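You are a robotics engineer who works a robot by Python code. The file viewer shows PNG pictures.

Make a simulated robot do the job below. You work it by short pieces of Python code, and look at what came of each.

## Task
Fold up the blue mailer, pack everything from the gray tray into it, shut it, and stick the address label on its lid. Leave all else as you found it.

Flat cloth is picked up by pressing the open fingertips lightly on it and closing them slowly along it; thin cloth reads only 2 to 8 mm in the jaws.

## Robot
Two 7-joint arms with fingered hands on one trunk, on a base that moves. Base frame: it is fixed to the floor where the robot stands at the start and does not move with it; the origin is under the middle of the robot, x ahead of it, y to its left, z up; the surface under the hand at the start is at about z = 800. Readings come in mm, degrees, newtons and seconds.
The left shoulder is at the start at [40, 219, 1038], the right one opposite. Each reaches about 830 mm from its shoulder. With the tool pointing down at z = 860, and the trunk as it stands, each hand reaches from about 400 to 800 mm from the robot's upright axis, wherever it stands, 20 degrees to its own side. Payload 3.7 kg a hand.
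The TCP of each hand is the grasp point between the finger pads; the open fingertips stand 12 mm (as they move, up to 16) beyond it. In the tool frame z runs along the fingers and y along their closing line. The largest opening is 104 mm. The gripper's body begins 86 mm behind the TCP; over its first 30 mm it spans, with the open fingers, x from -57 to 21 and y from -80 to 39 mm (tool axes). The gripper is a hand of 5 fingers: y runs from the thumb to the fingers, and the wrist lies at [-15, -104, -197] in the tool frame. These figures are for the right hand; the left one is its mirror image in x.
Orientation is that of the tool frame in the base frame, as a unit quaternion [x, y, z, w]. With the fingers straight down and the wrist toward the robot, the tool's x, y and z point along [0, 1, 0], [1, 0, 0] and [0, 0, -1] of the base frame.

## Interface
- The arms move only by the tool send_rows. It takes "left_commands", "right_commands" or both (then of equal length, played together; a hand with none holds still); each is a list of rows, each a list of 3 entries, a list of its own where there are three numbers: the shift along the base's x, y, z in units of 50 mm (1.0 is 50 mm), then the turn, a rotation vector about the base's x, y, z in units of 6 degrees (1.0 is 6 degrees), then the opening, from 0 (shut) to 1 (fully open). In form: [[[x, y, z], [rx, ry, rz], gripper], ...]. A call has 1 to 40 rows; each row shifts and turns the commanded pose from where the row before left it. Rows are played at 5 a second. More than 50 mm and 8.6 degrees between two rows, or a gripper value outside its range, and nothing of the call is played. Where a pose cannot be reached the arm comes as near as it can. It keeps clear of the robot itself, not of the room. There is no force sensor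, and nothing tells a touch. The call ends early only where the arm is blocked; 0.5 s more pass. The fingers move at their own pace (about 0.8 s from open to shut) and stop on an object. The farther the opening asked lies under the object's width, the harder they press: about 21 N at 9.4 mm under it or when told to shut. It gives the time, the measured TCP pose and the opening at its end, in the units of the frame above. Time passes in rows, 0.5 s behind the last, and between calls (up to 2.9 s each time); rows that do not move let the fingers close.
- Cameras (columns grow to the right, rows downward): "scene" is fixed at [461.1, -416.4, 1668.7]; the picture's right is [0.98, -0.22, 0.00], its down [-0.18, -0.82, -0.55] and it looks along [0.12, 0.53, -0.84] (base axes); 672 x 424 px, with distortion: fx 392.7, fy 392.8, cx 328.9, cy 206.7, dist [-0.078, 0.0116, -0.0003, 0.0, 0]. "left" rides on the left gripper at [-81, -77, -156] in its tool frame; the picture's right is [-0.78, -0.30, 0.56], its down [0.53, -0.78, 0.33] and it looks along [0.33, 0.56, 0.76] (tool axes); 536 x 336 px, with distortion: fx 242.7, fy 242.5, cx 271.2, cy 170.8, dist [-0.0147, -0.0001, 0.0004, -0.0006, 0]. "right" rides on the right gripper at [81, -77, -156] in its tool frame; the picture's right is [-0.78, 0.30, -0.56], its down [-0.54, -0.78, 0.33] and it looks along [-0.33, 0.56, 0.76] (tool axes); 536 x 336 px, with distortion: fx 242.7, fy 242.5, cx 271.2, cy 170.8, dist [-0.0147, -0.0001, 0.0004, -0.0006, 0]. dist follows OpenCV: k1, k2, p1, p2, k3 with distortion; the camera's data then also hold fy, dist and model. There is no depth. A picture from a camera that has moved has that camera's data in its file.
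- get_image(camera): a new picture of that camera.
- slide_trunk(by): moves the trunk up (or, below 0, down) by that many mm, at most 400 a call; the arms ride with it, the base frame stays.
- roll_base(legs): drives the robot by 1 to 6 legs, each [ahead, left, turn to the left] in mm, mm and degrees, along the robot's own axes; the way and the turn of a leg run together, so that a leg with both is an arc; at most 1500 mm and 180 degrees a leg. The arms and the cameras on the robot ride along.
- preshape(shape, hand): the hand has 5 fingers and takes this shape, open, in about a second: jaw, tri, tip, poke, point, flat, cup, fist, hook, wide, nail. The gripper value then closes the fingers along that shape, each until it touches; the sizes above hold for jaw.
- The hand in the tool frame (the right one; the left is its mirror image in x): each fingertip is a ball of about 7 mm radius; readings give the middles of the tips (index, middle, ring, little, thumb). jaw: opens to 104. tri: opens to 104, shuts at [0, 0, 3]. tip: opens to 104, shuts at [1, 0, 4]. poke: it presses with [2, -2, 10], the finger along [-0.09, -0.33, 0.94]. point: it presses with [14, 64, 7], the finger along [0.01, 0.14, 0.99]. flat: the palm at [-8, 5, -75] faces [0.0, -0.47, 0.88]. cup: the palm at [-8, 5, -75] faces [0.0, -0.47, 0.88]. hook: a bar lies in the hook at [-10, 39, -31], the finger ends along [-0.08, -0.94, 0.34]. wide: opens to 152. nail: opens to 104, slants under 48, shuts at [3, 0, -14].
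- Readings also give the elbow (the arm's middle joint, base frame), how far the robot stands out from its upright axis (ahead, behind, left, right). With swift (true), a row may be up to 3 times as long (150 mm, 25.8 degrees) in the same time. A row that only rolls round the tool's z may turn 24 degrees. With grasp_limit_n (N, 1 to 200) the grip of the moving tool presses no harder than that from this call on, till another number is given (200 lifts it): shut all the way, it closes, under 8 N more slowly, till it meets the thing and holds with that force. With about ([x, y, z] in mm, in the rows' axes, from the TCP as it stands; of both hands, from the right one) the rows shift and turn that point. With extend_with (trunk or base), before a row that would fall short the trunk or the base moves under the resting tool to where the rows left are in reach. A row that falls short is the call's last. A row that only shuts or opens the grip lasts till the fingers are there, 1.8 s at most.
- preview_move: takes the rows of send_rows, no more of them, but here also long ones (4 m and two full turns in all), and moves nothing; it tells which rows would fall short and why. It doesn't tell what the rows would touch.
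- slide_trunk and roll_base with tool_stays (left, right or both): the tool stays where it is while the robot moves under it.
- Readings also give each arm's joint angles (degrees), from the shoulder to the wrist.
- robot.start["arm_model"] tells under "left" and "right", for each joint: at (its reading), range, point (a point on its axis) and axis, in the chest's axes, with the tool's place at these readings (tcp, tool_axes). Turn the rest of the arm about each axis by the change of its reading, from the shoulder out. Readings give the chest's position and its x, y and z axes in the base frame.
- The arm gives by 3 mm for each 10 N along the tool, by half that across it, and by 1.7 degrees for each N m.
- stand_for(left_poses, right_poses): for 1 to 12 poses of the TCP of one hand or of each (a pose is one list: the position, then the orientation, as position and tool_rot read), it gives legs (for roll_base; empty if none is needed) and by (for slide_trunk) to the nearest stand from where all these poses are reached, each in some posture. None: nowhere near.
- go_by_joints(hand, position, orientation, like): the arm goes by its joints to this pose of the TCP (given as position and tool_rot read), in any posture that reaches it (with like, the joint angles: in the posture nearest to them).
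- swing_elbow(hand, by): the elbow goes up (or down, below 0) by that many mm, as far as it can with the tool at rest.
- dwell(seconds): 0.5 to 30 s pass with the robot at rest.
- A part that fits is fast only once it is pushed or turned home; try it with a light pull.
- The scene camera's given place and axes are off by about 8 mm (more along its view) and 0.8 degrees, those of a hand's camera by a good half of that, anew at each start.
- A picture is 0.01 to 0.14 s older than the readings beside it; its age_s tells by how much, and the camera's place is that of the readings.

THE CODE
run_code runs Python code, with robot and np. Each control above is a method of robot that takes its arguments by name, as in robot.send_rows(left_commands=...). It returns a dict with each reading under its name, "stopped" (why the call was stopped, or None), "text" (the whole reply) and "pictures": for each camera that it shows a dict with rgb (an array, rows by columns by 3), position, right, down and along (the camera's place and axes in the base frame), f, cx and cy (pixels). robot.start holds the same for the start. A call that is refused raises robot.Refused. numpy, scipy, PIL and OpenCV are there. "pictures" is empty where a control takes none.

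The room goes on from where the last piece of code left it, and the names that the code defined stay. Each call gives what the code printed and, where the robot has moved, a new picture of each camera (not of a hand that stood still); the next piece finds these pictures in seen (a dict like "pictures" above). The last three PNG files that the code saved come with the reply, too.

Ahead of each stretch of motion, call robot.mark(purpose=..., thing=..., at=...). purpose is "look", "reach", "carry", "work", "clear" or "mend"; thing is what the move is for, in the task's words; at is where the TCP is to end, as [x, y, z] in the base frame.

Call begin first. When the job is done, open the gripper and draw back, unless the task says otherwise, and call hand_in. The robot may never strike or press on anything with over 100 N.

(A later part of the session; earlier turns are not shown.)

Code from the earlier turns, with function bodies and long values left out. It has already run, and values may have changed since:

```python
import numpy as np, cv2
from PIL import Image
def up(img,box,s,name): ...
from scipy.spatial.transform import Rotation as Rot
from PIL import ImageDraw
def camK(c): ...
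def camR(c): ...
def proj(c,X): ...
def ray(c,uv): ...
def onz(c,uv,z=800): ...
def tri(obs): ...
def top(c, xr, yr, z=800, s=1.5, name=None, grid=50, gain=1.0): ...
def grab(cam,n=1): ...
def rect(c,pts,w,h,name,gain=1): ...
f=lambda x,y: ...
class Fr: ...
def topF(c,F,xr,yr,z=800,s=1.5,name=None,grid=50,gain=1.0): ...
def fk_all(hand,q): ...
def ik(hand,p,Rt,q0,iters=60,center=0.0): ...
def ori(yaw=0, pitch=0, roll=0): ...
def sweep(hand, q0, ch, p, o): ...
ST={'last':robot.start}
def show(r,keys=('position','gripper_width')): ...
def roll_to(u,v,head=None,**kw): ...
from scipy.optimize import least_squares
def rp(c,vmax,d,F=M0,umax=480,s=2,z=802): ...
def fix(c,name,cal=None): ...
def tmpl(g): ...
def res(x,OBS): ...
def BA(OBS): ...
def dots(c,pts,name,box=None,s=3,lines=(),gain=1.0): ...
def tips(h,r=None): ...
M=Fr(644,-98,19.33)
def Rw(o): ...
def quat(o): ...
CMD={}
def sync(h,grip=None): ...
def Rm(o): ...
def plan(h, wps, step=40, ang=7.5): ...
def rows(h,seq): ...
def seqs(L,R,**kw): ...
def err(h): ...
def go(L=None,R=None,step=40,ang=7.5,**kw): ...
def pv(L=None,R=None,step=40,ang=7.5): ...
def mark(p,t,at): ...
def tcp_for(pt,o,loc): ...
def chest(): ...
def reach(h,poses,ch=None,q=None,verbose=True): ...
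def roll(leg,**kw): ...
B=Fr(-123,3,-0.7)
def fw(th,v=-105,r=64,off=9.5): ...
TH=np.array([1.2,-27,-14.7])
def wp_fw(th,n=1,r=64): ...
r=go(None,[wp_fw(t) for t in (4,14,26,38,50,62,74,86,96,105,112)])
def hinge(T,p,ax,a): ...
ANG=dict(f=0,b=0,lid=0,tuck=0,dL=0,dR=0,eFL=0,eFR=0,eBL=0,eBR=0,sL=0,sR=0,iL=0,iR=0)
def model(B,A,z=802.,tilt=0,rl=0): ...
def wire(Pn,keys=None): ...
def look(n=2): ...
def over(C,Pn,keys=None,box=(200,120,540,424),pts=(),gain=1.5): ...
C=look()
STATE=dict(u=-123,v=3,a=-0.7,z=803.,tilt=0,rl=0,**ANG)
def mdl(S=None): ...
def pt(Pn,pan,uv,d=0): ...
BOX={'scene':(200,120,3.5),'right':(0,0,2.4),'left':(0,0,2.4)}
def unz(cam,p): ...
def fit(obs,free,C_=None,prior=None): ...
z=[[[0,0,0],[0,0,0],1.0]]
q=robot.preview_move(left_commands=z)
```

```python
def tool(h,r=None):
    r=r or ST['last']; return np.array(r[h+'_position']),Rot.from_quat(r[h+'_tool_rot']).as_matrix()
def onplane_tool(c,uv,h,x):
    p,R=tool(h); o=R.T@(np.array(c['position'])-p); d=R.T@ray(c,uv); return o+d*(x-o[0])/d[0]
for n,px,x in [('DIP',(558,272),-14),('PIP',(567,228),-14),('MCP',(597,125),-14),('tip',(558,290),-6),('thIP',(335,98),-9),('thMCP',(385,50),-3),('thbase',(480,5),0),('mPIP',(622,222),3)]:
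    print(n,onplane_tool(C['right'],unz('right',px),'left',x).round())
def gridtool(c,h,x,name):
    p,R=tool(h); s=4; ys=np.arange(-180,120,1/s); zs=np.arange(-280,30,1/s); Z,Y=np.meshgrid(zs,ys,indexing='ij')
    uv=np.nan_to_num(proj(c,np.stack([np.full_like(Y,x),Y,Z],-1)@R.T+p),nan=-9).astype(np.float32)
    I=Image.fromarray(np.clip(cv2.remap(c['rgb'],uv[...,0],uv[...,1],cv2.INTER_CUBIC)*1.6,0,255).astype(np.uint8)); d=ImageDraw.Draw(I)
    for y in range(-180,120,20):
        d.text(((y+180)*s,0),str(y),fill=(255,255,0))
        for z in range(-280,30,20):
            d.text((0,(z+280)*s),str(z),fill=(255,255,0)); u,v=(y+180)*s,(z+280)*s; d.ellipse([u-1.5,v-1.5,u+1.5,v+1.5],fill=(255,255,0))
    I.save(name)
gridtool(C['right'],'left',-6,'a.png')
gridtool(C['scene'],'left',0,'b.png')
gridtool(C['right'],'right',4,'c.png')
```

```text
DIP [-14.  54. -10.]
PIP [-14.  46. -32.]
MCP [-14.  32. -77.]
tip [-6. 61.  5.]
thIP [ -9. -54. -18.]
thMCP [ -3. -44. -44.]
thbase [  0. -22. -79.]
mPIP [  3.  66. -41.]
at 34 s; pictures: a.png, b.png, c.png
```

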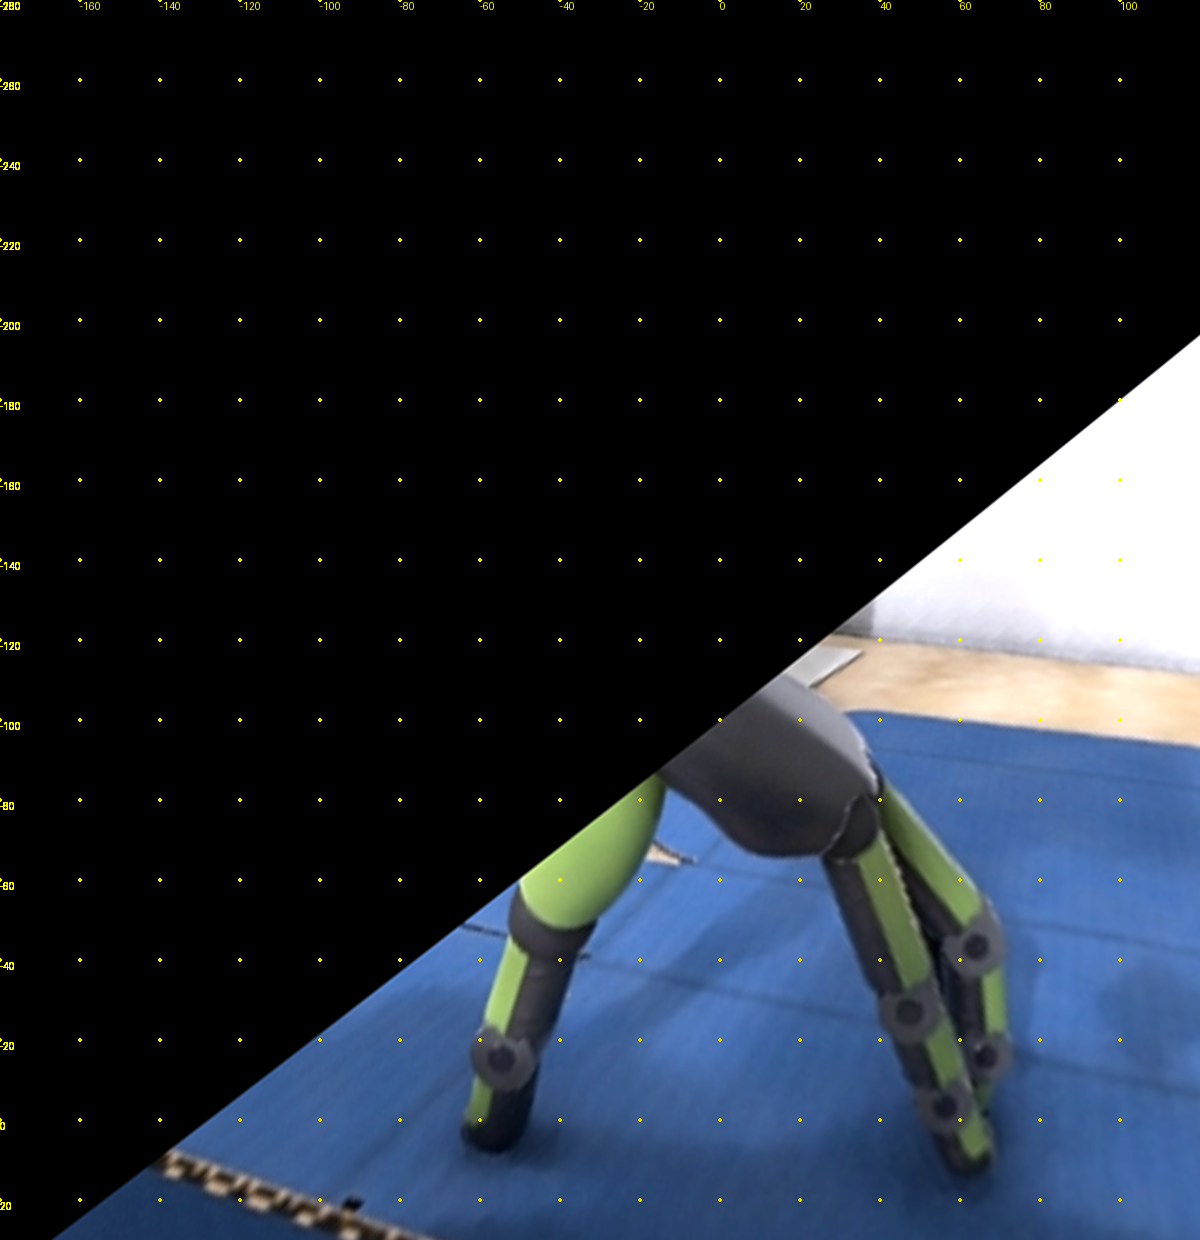

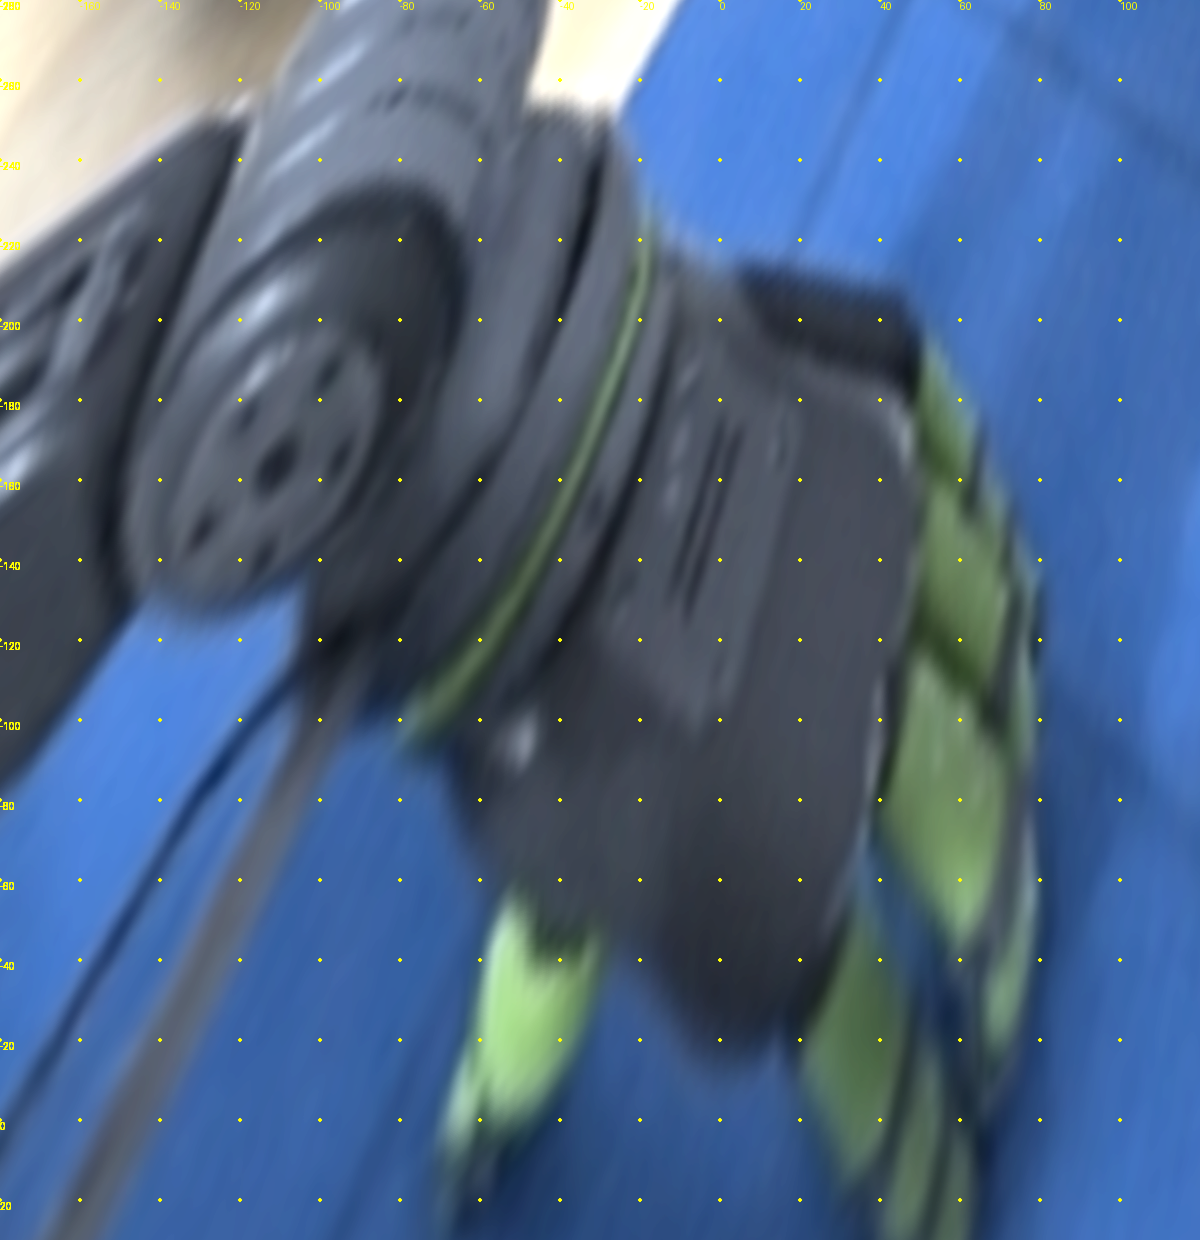

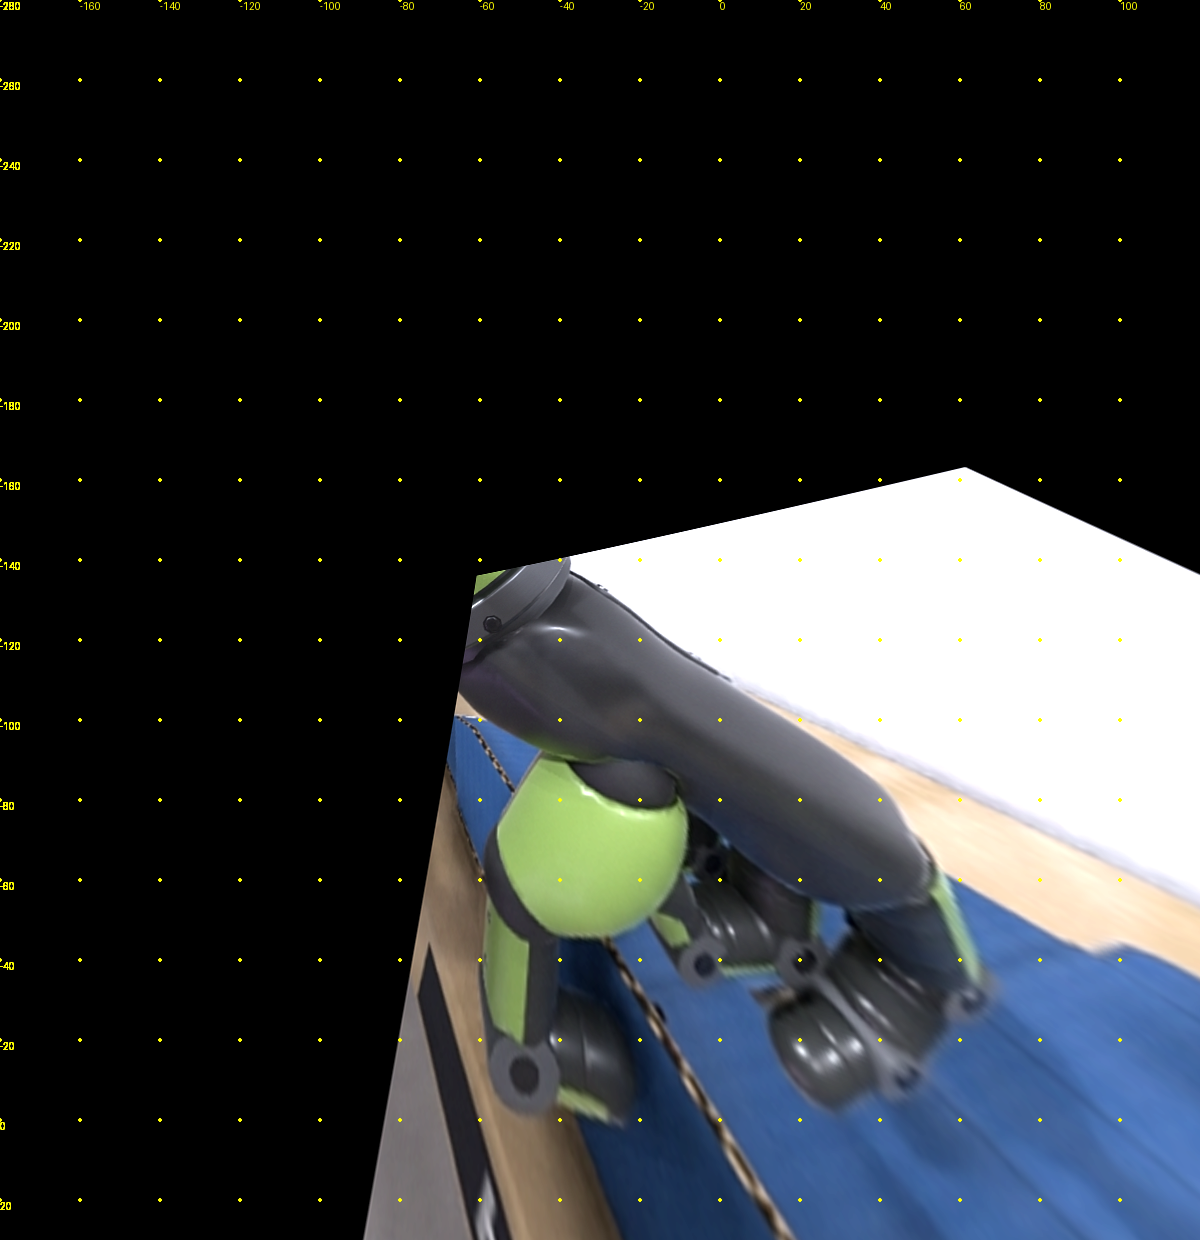

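```python
MCP=np.array([[6,32,-77],[-13,37,-80],[-30,35,-80],[-46,27,-82.]]);PL=[46,47,44,36];DL=[38,49,45,38]
TIP={'jaw':{1:[[6,59,3],[-11,59,4],[-28,60,0],[-43,57,-19],[0,-60,2]],0:[[6,7,4],[-11,7,4],[-27,8,0],[-42,10,-12],[0,-8,3]]},
     'nail':{1:[[0,58,3],[-9,-4,-47],[-25,-7,-55],[-36,-8,-62],[0,-60,2]],0.38:[[2,26,-14],[-9,-4,-47],[-25,-7,-55],[-36,-8,-62],[1,-27,-15]],0:[[3,7,-14],[-9,-4,-47],[-25,-7,-55],[-36,-8,-62],[3,-7,-14]]}}
def tiploc(shape,g):
    T=TIP[shape];ks=sorted(T);A=np.array([T[k] for k in ks],float)
    return np.array([[np.interp(g,ks,A[:,i,j]) for j in range(3)] for i in range(5)])
def spheres(h,p,R,g,shape):
    t=tiploc(shape,g);S=[];N=[]
    def seg(a,b,ra,rb,n):
        k=max(2,int(np.linalg.norm(np.array(b,float)-a)/7)+1)
        for s in np.linspace(0,1,k): S.append([*(np.array(a)*(1-s)+np.array(b)*s),ra*(1-s)+rb*s]);N.append(n)
    def knee(a,b,l1,l2,sg):
        d=b-a;L=np.linalg.norm(d);l2=min(l2,max(L-5,l1-L+15,28)) if L<55 else l2;x=min((L*L+l1*l1-l2*l2)/(2*L),l1);y=np.sqrt(max(l1*l1-x*x,0));e=d/L;n=np.array([0,e[2],-e[1]])*sg;return a+e*x+n*y
    for i,n in enumerate(('index','middle','ring','little')):
        k=knee(MCP[i],t[i],PL[i],DL[i],1);seg(MCP[i],k,9,9,n+'P');seg(k,t[i],9,7.5,n)
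    tm=np.array([0,-44+(-1+(t[4,1]+8)/-52)*-22 if shape=='jaw' else -46,-48.]); 
    seg([0,-25,-85],tm,19,14,'thenar');k=knee(tm,t[4],30,22,-1);seg(tm,k,11,9,'thumbP');seg(k,t[4],9,7.5,'thumb')
    for x in (5,-15,-38): seg([x,24,-82],[x*0.6-6,-45,-122],16,20,'palm')
    seg([-15,-65,-143],[-15,-104,-197],40,46,'wrist');seg([81,-77,-156],[81,-77,-157],24,24,'cam');seg([25,-80,-160],[81,-77,-156],9,9,'cam')
    S=np.array(S)
    if h=='left': S[:,0]*=-1
    S[:,:3]=S[:,:3]@Rm(R).T+p; return S,np.array(N)
def polydist(X,T,poly):
    Y=(X-T[:3,3])@T[:3,:3];Q=((poly-T[:3,3])@T[:3,:3])[:,:2].astype(np.float32)
    d=np.array([max(0,-cv2.pointPolygonTest(Q,(float(a),float(b)),True)) for a,b in Y[:,:2]])
    return np.hypot(d,np.maximum(0,np.abs(Y[:,2]+1.5)-1.5))
def clr(Lp=None,Rp=None,S=None,lim=8,shapes=None,ret=False):
    sh={h:ST['last'][h+'_shape'] for h in CMD}; sh.update(shapes or {})
    H={}
    for h,P_ in (('left',Lp),('right',Rp)):
        P_=P_ or CMD[h]; H[h]=spheres(h,np.array(P_[0],float),P_[1],P_[2],sh[h])
    (A,na),(Bq,nb)=H['left'],H['right']
    D=np.linalg.norm(A[:,None,:3]-Bq[None,:,:3],axis=2)-A[:,None,3]-Bq[None,:,3];i,j=np.unravel_index(D.argmin(),D.shape)
    out=[f'LR {D[i,j]:.0f} {na[i]}/{nb[j]}'];Pn=mdl(S)
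    for h,(A,n) in H.items():
        if (h=='left' and Lp is None) or (h=='right' and Rp is None): continue
        d=np.hypot(np.maximum(0,-202-A[:,0]),np.maximum(0,A[:,2]-800))-A[:,3]
        if d.min()<lim: out.append(f'{h[0]}:table {d.min():.0f} {n[d.argmin()]}')
        for k in Pn:
            if k[0]=='T': continue
            d=polydist(A[:,:3],Pn['T'+k],Pn[k])-A[:,3]
            if d.min()<lim: out.append(f'{h[0]}:{k} '+','.join(f'{m}{d[n==m].min():.0f}' for m in dict.fromkeys(n[d<lim])))
    if ret: return out
    print(' | '.join(out))
def Bf(): return Fr(STATE['u'],STATE['v'],STATE['a'])
B=Bf()
def fw(th,v,r,off=10.5,B=None):
    t=np.radians(th); return (B or Bf()).w([-85.5-r*np.cos(t)-off*np.sin(t),v,803+r*np.sin(t)-off*np.cos(t)])
clr(CMD['left'],CMD['right'])
for yaw in (10,30):
  for th,rr in ((60,68),(90,66),(120,62),(145,58)):
    o=(yaw,15);S=dict(STATE,f=th,tilt=0,b=0,z=803); clr(CMD['left'],(tcp_for(fw(th,-45,rr),o,TH),o,0.38),S)
```

```text
LR 90 palm/indexP | l:table -2 middle | l:base index-4,middle-4,ring1,thumb-4 | r:f thumb-5
LR 76 palm/indexP | l:table -2 middle | l:base index-4,middle-5,ring-1,thumb-3 | r:f thumb-0
LR 56 palm/indexP | l:table -2 middle | l:base index-4,middle-5,ring-1,thumb-3 | r:f thumb0
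LR 42 palm/indexP | l:table -2 middle | l:base index-4,middle-5,ring-1,thumb-3 | r:f thumb0
LR 30 middleP/index | l:table -2 middle | l:base index-4,middle-5,ring-1,thumb-3 | r:f thumb0
LR 68 palm/indexP | l:table -2 middle | l:base index-4,middle-5,ring-1,thumb-3 | r:f thumb-0
LR 43 palm/indexP | l:table -2 middle | l:base index-4,middle-5,ring-1,thumb-3 | r:f thumb-0
LR 21 palm/indexP | l:table -2 middle | l:base index-4,middle-5,ring-1,thumb-3 | r:f thumb0
LR 13 indexP/indexP | l:table -2 middle | l:base index-4,middle-5,ring-1,thumb-3 | r:f thumb0
at 34 s; pictures: none, as the robot has not moved
```

```python
o=(8,18)
mark('mend','front wall of the blue mailer',tcp_for(fw(52,-20,68),o,TH))
r=go(None,[(tcp_for(fw(58,-90,66),(17,15),TH),(17,15),None,2),(tcp_for(fw(52,-20,68),o,TH),o,None,3)])
print(err('left'),r['left_fingertips'],r['right_fingertips'])
C=look();STATE.update(tilt=0,b=0,z=803,rl=0,f=60);over(C,mdl())
```

```text
t 35.5 stopped None base [16.4, -326.5, 19.0] chest [17.4, -324.8, 1037.6]
  left M [-90.6  56.3 813.1] w 97.4 jaw q [69, 26, -59, 76, 81, -70, -24]
  right M [-203.6  -27.9  841.5] w 40.0 nail q [77, 28, -86, 126, 24, -92, 85]
  err right [ 1.7  0.1 -3. ] [ 0.1 -0.2 -0.1] tips [[-184.2, -22.7, 862.7], [-220.9, -39.5, 884.6], [-235.3, -28.5, 846.5]]
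(array([-0.3, -1.3,  3.6]), array([-0.7, -0.5, -0. ])) [[-6.6, 58.9, 3.0], [11.2, 57.5, 3.6], [28.3, 60.4, 0.3], [43.2, 56.4, -18.4], [-1.1, -59.2, 2.1]] [[2.5, 25.5, -13.9], [-9.1, -4.3, -46.8], [-24.8, -6.5, -54.7], [-36.0, -8.2, -61.6], [3.8, -28.3, -14.6]]
at 36 s; pictures: scene, right, left, a.png, b.png, c.png
```

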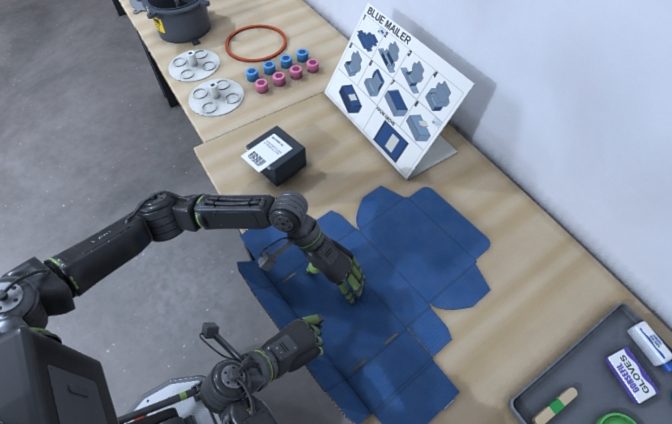

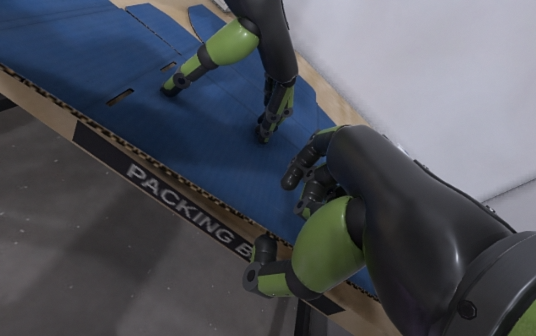

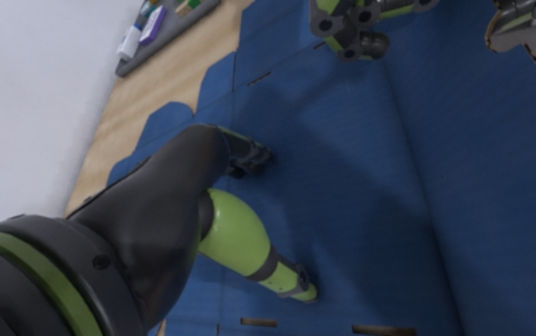

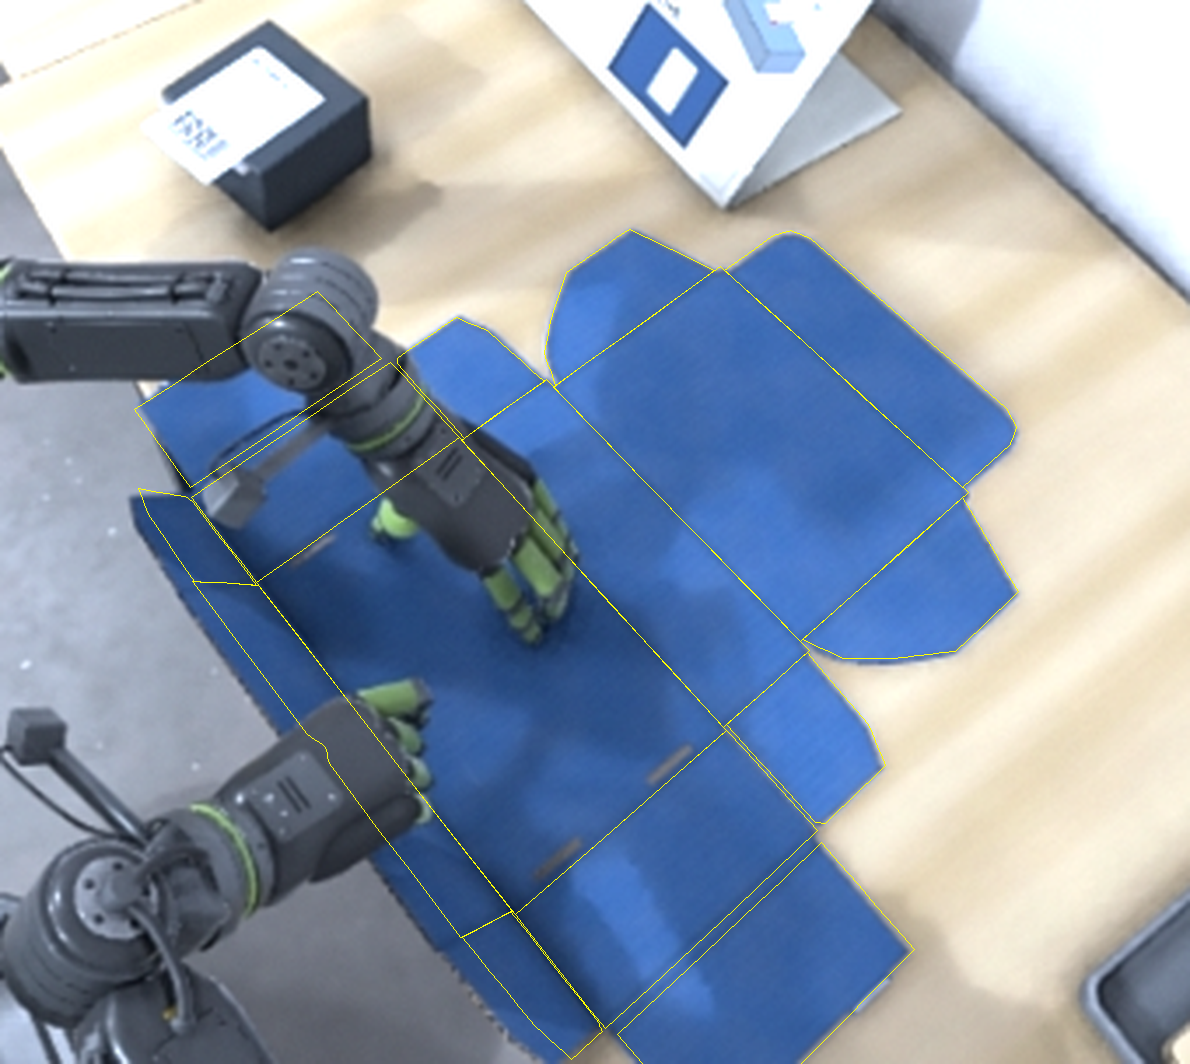

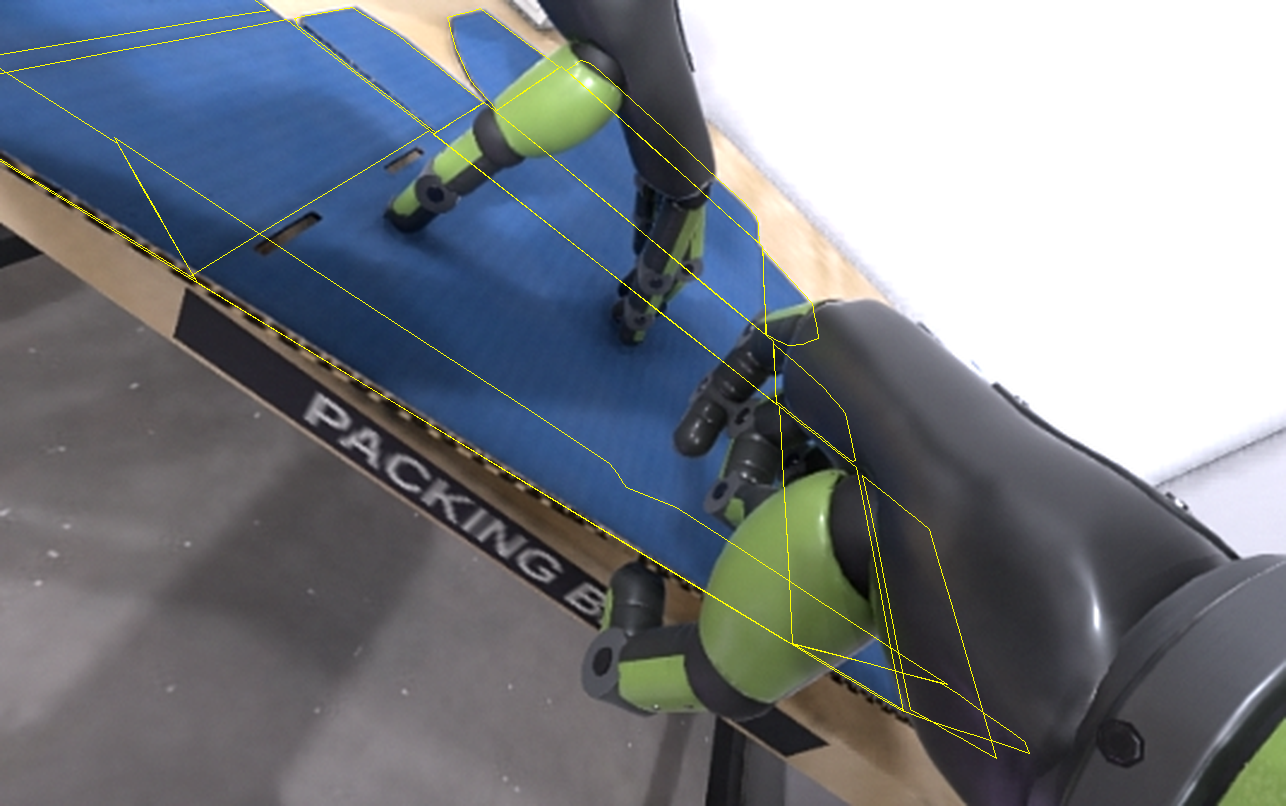

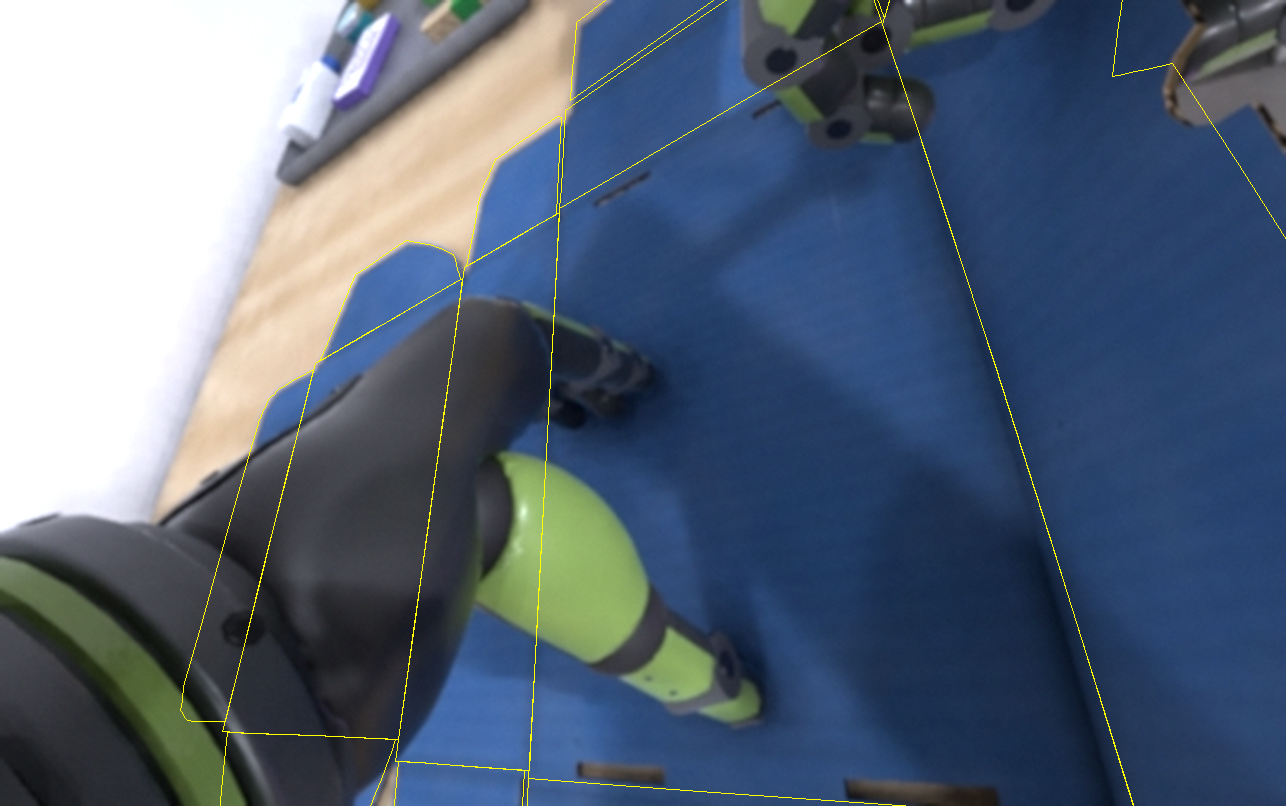

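```python
def wp_fw(th,n=1,v=-28):
    rr=np.interp(th,[50,90,150],[67,63,57]); o=(6,np.interp(th,[50,150],[18,8])); return (tcp_for(fw(th,v,rr),o,TH),o,0.38,n)
for th in (90,130,150): clr((CMD['left'][0]+[0,0,3.6],CMD['left'][1],1),wp_fw(th)[:3],dict(STATE,f=th))
mark('work','front wall of the blue mailer',wp_fw(150)[0])
r=go([(CMD['left'][0]-[0,0,2],None,None,1)],[wp_fw(t) for t in (54,62,72,82,92,102,112,122,132,140,146,150)])
print(err('left'),r['left_fingertips'],r['right_fingertips'])
C=look();STATE.update(f=150);over(C,mdl())
```

```text
LR 45 palm/indexP | l:table 2 middle | l:base index-0,middle-1,ring3,thumb1 | r:f thumb0
LR 19 cam/cam | l:table 2 middle | l:base index-0,middle-1,ring3,thumb1 | r:f thumb0
LR 6 cam/cam | l:table 2 middle | l:base index-0,middle-1,ring3,thumb1 | r:f thumb0
t 38.6 stopped None base [16.5, -326.5, 19.0] chest [18.2, -323.2, 1035.3]
  left M [-91.6  56.2 813.9] w 99.8 jaw q [69, 26, -59, 76, 80, -70, -24]
  right M [-110.6  -25.4  838.7] w 39.6 nail q [81, 23, -81, 99, 40, -80, 71]
  err left [-1.2 -1.4  6.4] [-1.2 -0.7  0.1] tips [[-72.5, -0.0, 812.3], [-56.4, 7.5, 811.5], [-117.5, 110.2, 810.9]]
  err right [1.6 0.6 8.9] [0.3 0.4 0.1] tips [[-87.5, -20.6, 855.9], [-117.7, -35.7, 881.9], [-140.4, -25.0, 850.9]]
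(array([-1.2, -1.4,  6.4]), array([-1.2, -0.7,  0.1])) [[-6.6, 58.9, 3.0], [11.2, 58.9, 3.9], [28.3, 60.4, 0.3], [43.2, 56.4, -18.4], [-0.6, -60.0, 1.5]] [[2.5, 25.5, -13.9], [-9.2, -2.4, -44.0], [-24.8, -6.5, -54.7], [-36.0, -8.2, -61.6], [3.7, -27.7, -16.0]]
at 39 s; pictures: scene, right, left, a.png, b.png, c.png
```

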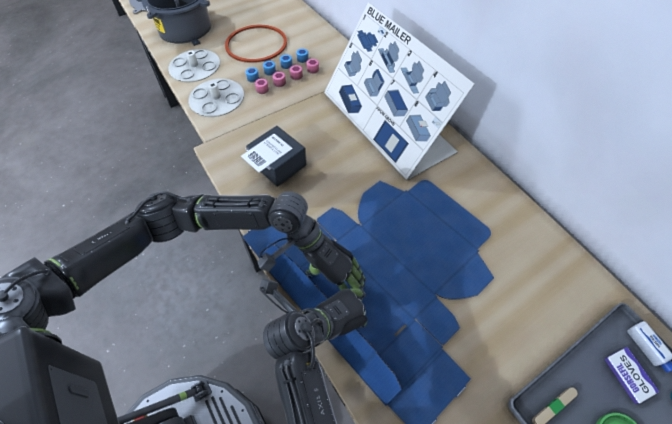

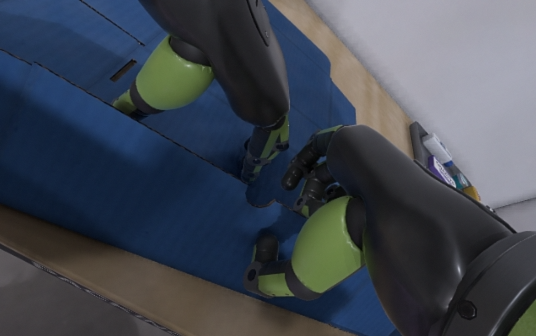

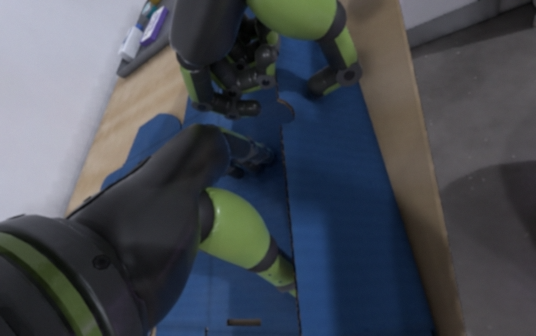

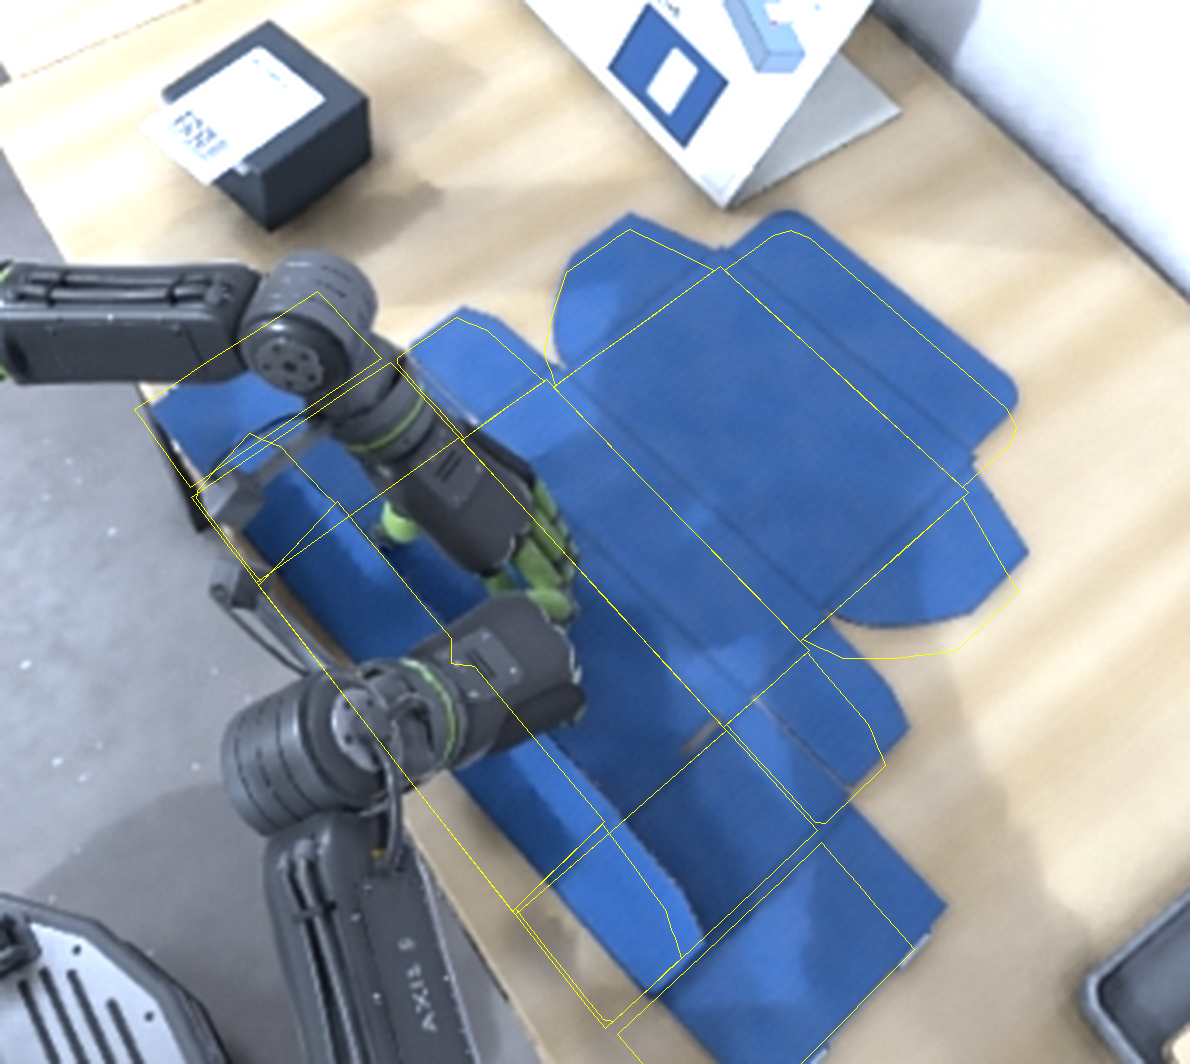

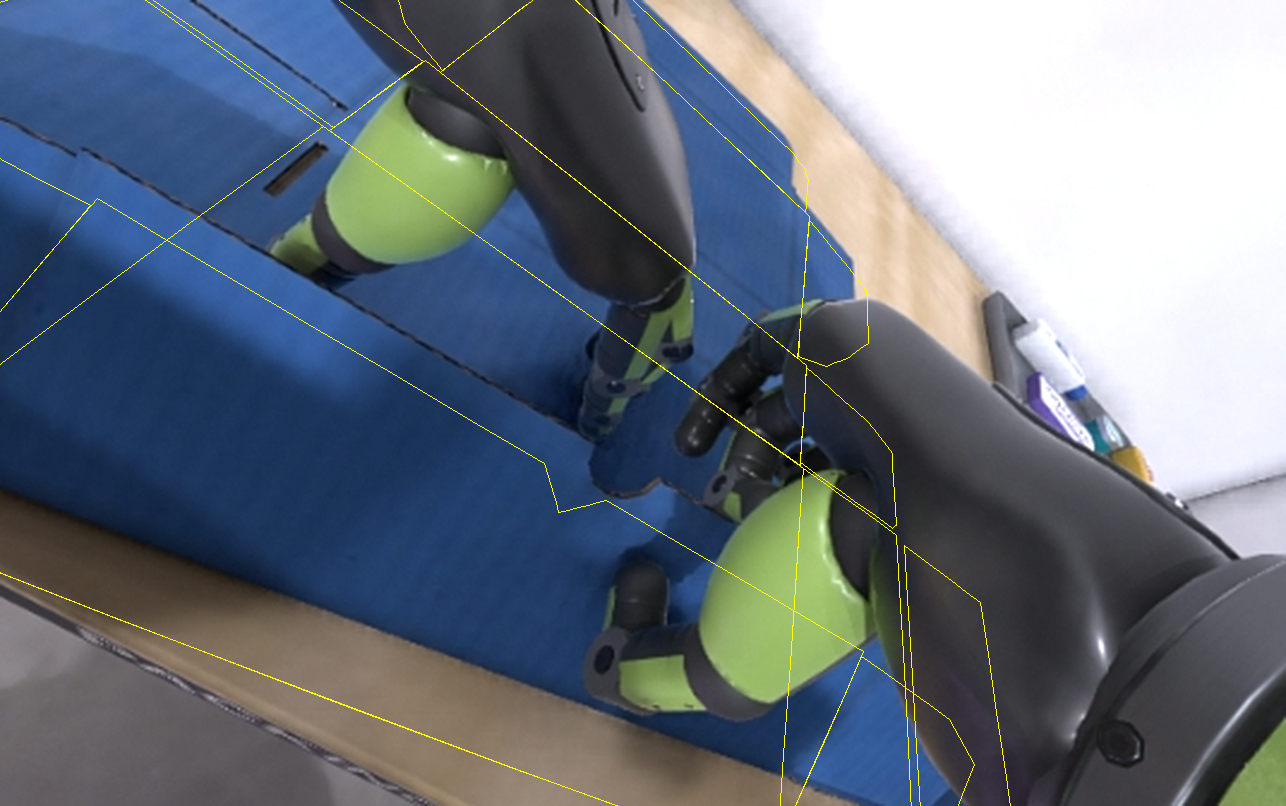

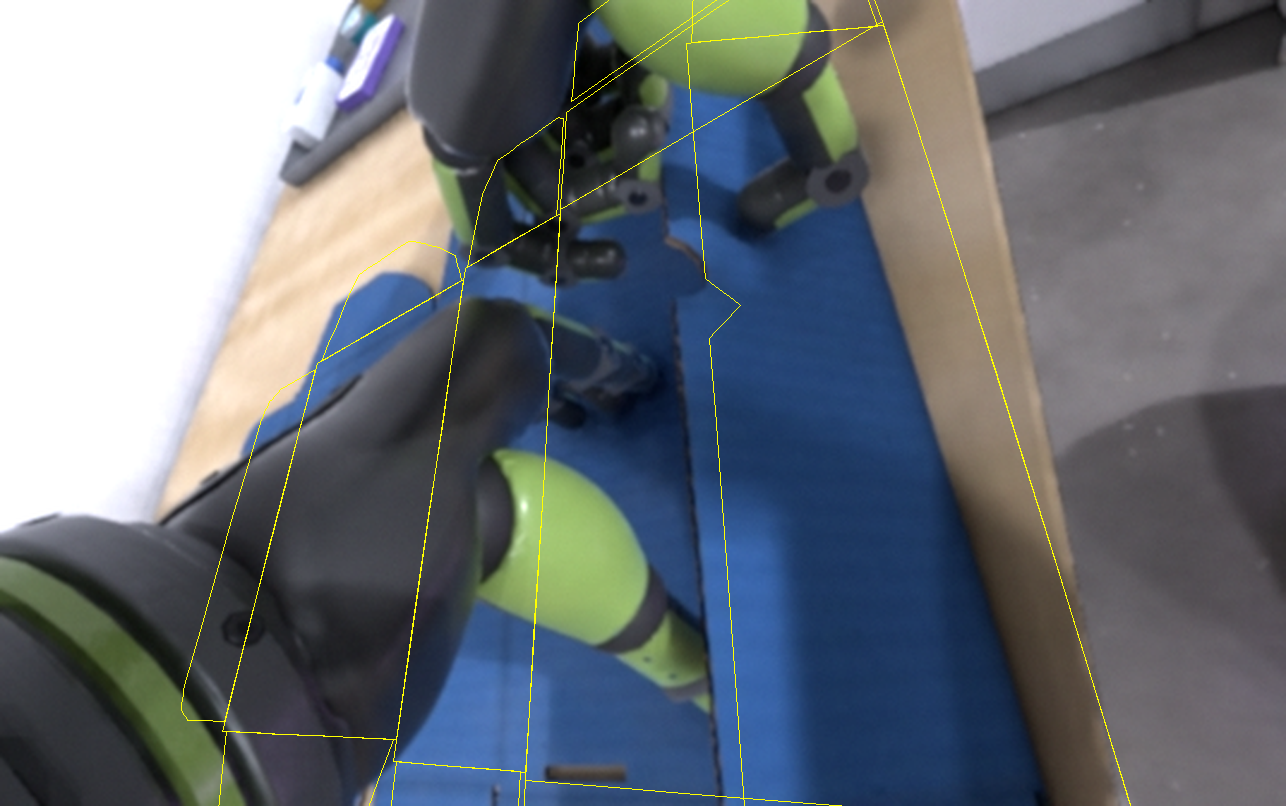

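```python
STATE['f']=135
fit([('scene','dL',(300,189.6),(632,213)),('scene','dR',(300,-189.6),(1028,551)),('scene','eBR',(146,-210),(909,726)),('scene','eBL',(146,210),(465,305)),('scene','iR',(80,-292.7),(948,905)),('scene','iL',(-80,292.7),(152,404)),('scene','eFR',(-146,-210),(703,943)),
('right','f',(-163,11),(594,443)),('right','f',(-163,-11),(659,480)),('right','f',(-163,129),(82,150)),('right','base',(45.3,125.6),(297,168)),
('left','base',(45.3,125.6),(586,772)),('left','f',(-163,11),(675,299)),('left','f',(-163,-11),(667,240)),('left','f',[(-163,129),(-163,0)],(716,740))],['u','v','a','f'])
def meas(h):
    r=ST['last']; return (M.l(r[h+'_position']),M.R.T@Rot.from_quat(r[h+'_tool_rot']).as_matrix(),CMD[h][2])
clr(meas('left'),meas('right'))
over(C,mdl())
```

```text
{'u': -84.9, 'v': 5.7, 'a': 9.4, 'f': 129.0} res [1.3 0.9 1.3 1.3 1.2 3.  1.4 1.2 0.8 0.6 2.2 2.2 2.9 3.3 1.6]
LR 8 cam/cam | l:table 3 thumb | l:base index2,middle1,ring5,thumb-0 | r:f thumb-1
at 39 s; pictures: a.png, b.png, c.png
```

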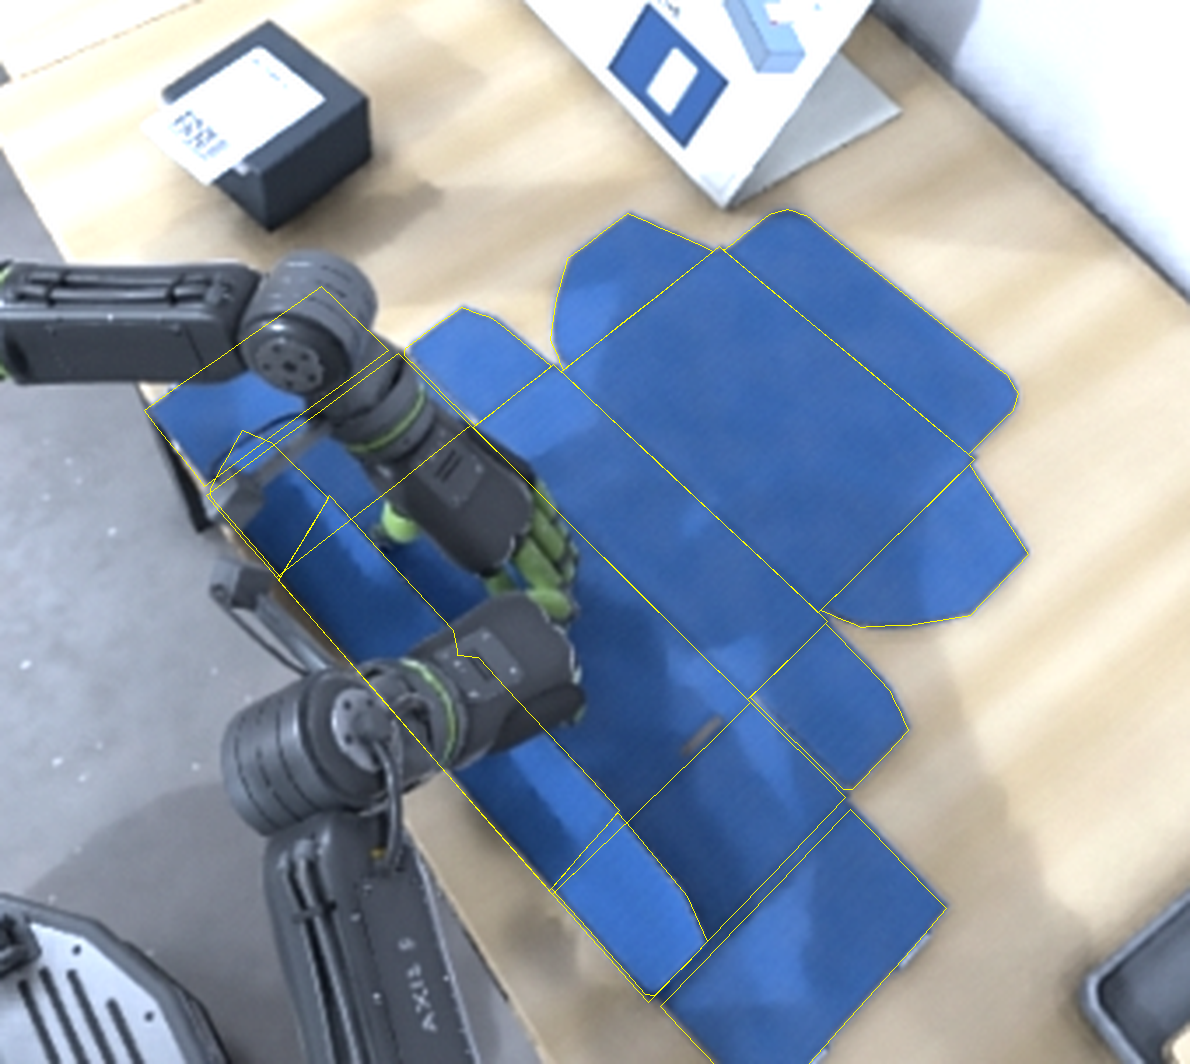

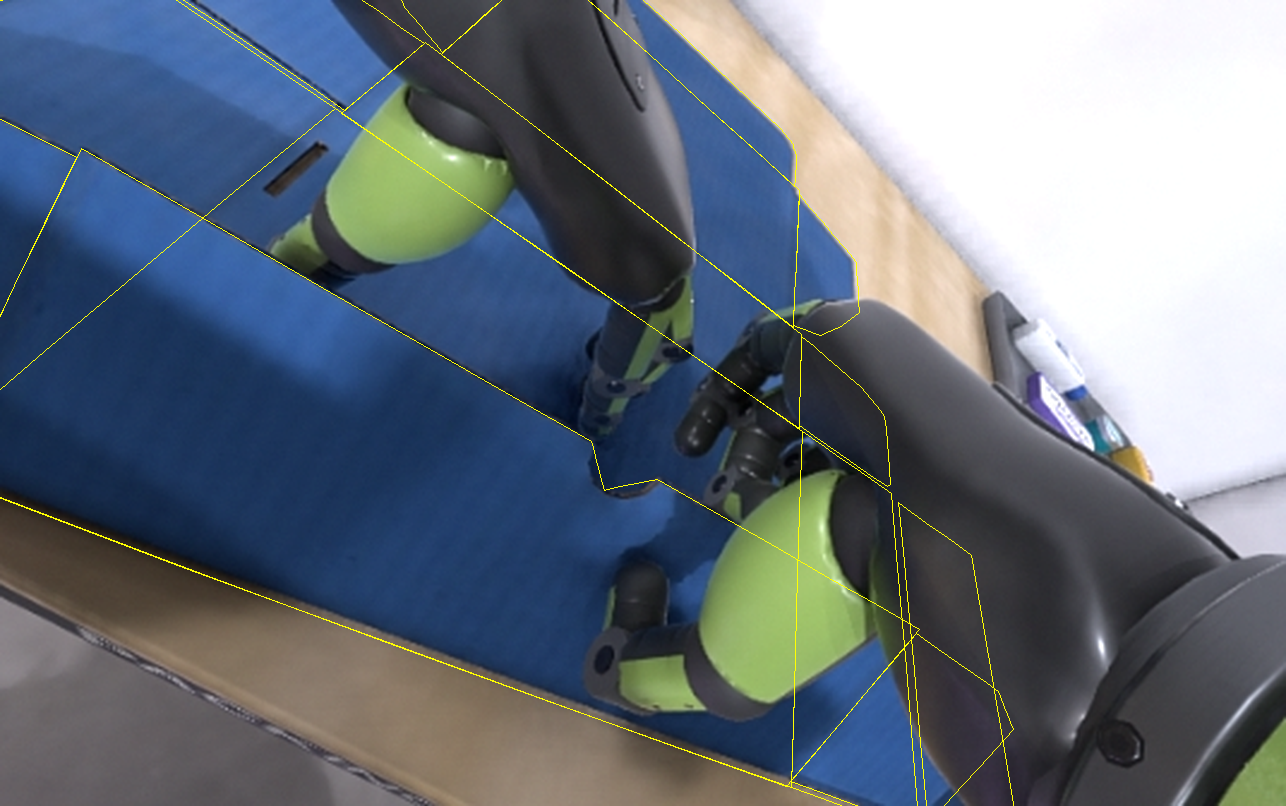

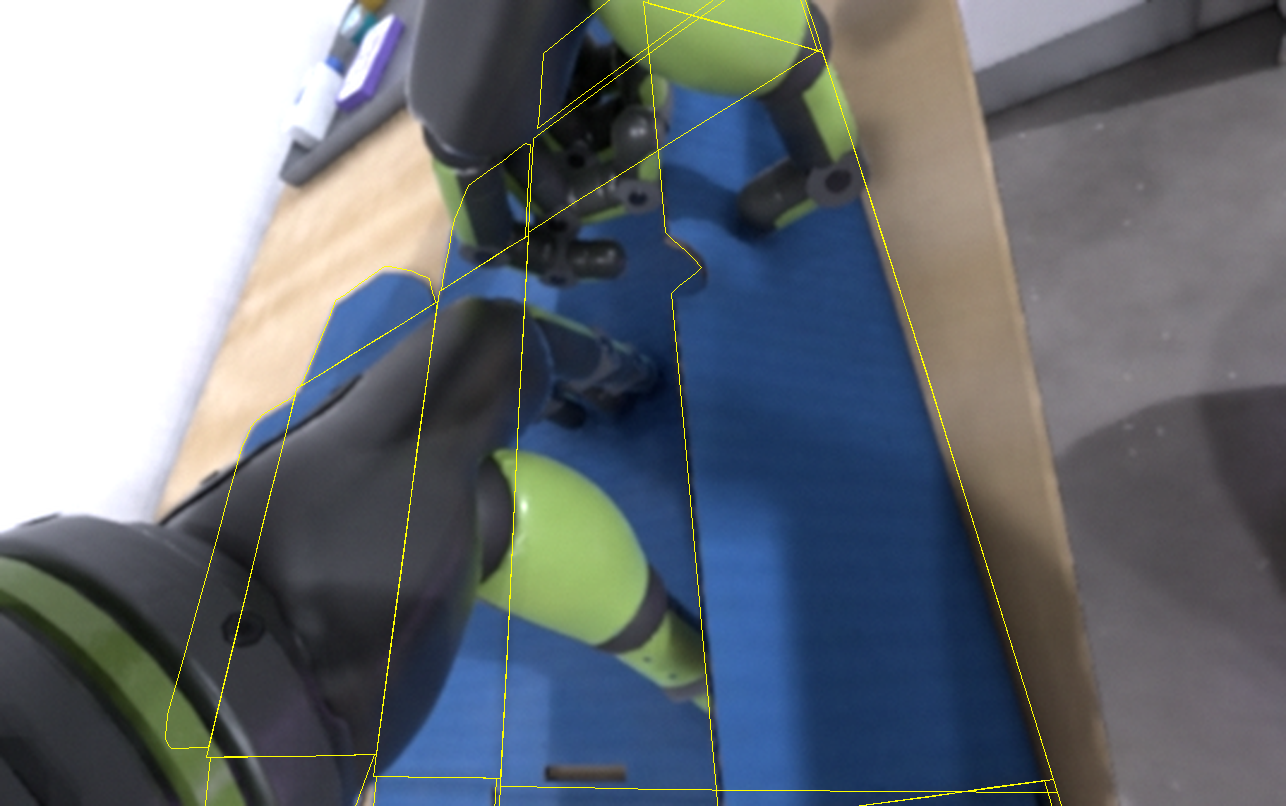

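```python
def wp_r(th,rr,n=1,v=-26,o=(8,12)): return (tcp_for(fw(th,v,rr),o,TH),o,0.38,n)
print(Bf().l(M.l(tips('right'))[4]))
mark('clear','front wall of the blue mailer',wp_r(72,58)[0])
r=go(None,[wp_r(122,53,o=(6,9)),wp_r(106,55),wp_r(88,57),wp_r(72,58)])
print(err('left'),r['left_fingertips'],r['right_fingertips'])
C=look();STATE.update(f=85);over(C,mdl())
```

```text
[-59.75055861 -21.29956764 850.89713032]
t 39.9 stopped None base [16.5, -326.5, 19.0] chest [18.0, -325.4, 1036.6]
  left M [-91.6  55.7 814.1] w 99.9 jaw q [69, 26, -59, 77, 81, -70, -24]
  right M [-162.6  -36.9  845.3] w 39.6 nail q [80, 28, -82, 115, 35, -85, 78]
  err right [ 0.6 -1.4 -0.9] [ 0.2  0.2 -0.3] tips [[-141.0, -31.5, 864.1], [-174.6, -47.8, 890.8], [-192.3, -39.3, 854.3]]
(array([-1.3, -1.9,  6.6]), array([-1. , -0.9,  0.1])) [[-6.6, 58.9, 3.0], [11.2, 58.9, 3.9], [28.3, 60.4, 0.3], [43.2, 56.4, -18.4], [0.2, -59.5, 0.8]] [[2.5, 25.5, -13.9], [-9.0, -3.8, -47.3], [-24.8, -6.5, -54.7], [-36.0, -8.2, -61.6], [1.6, -27.3, -14.9]]
at 40 s; pictures: scene, right, a.png, b.png, c.png
```

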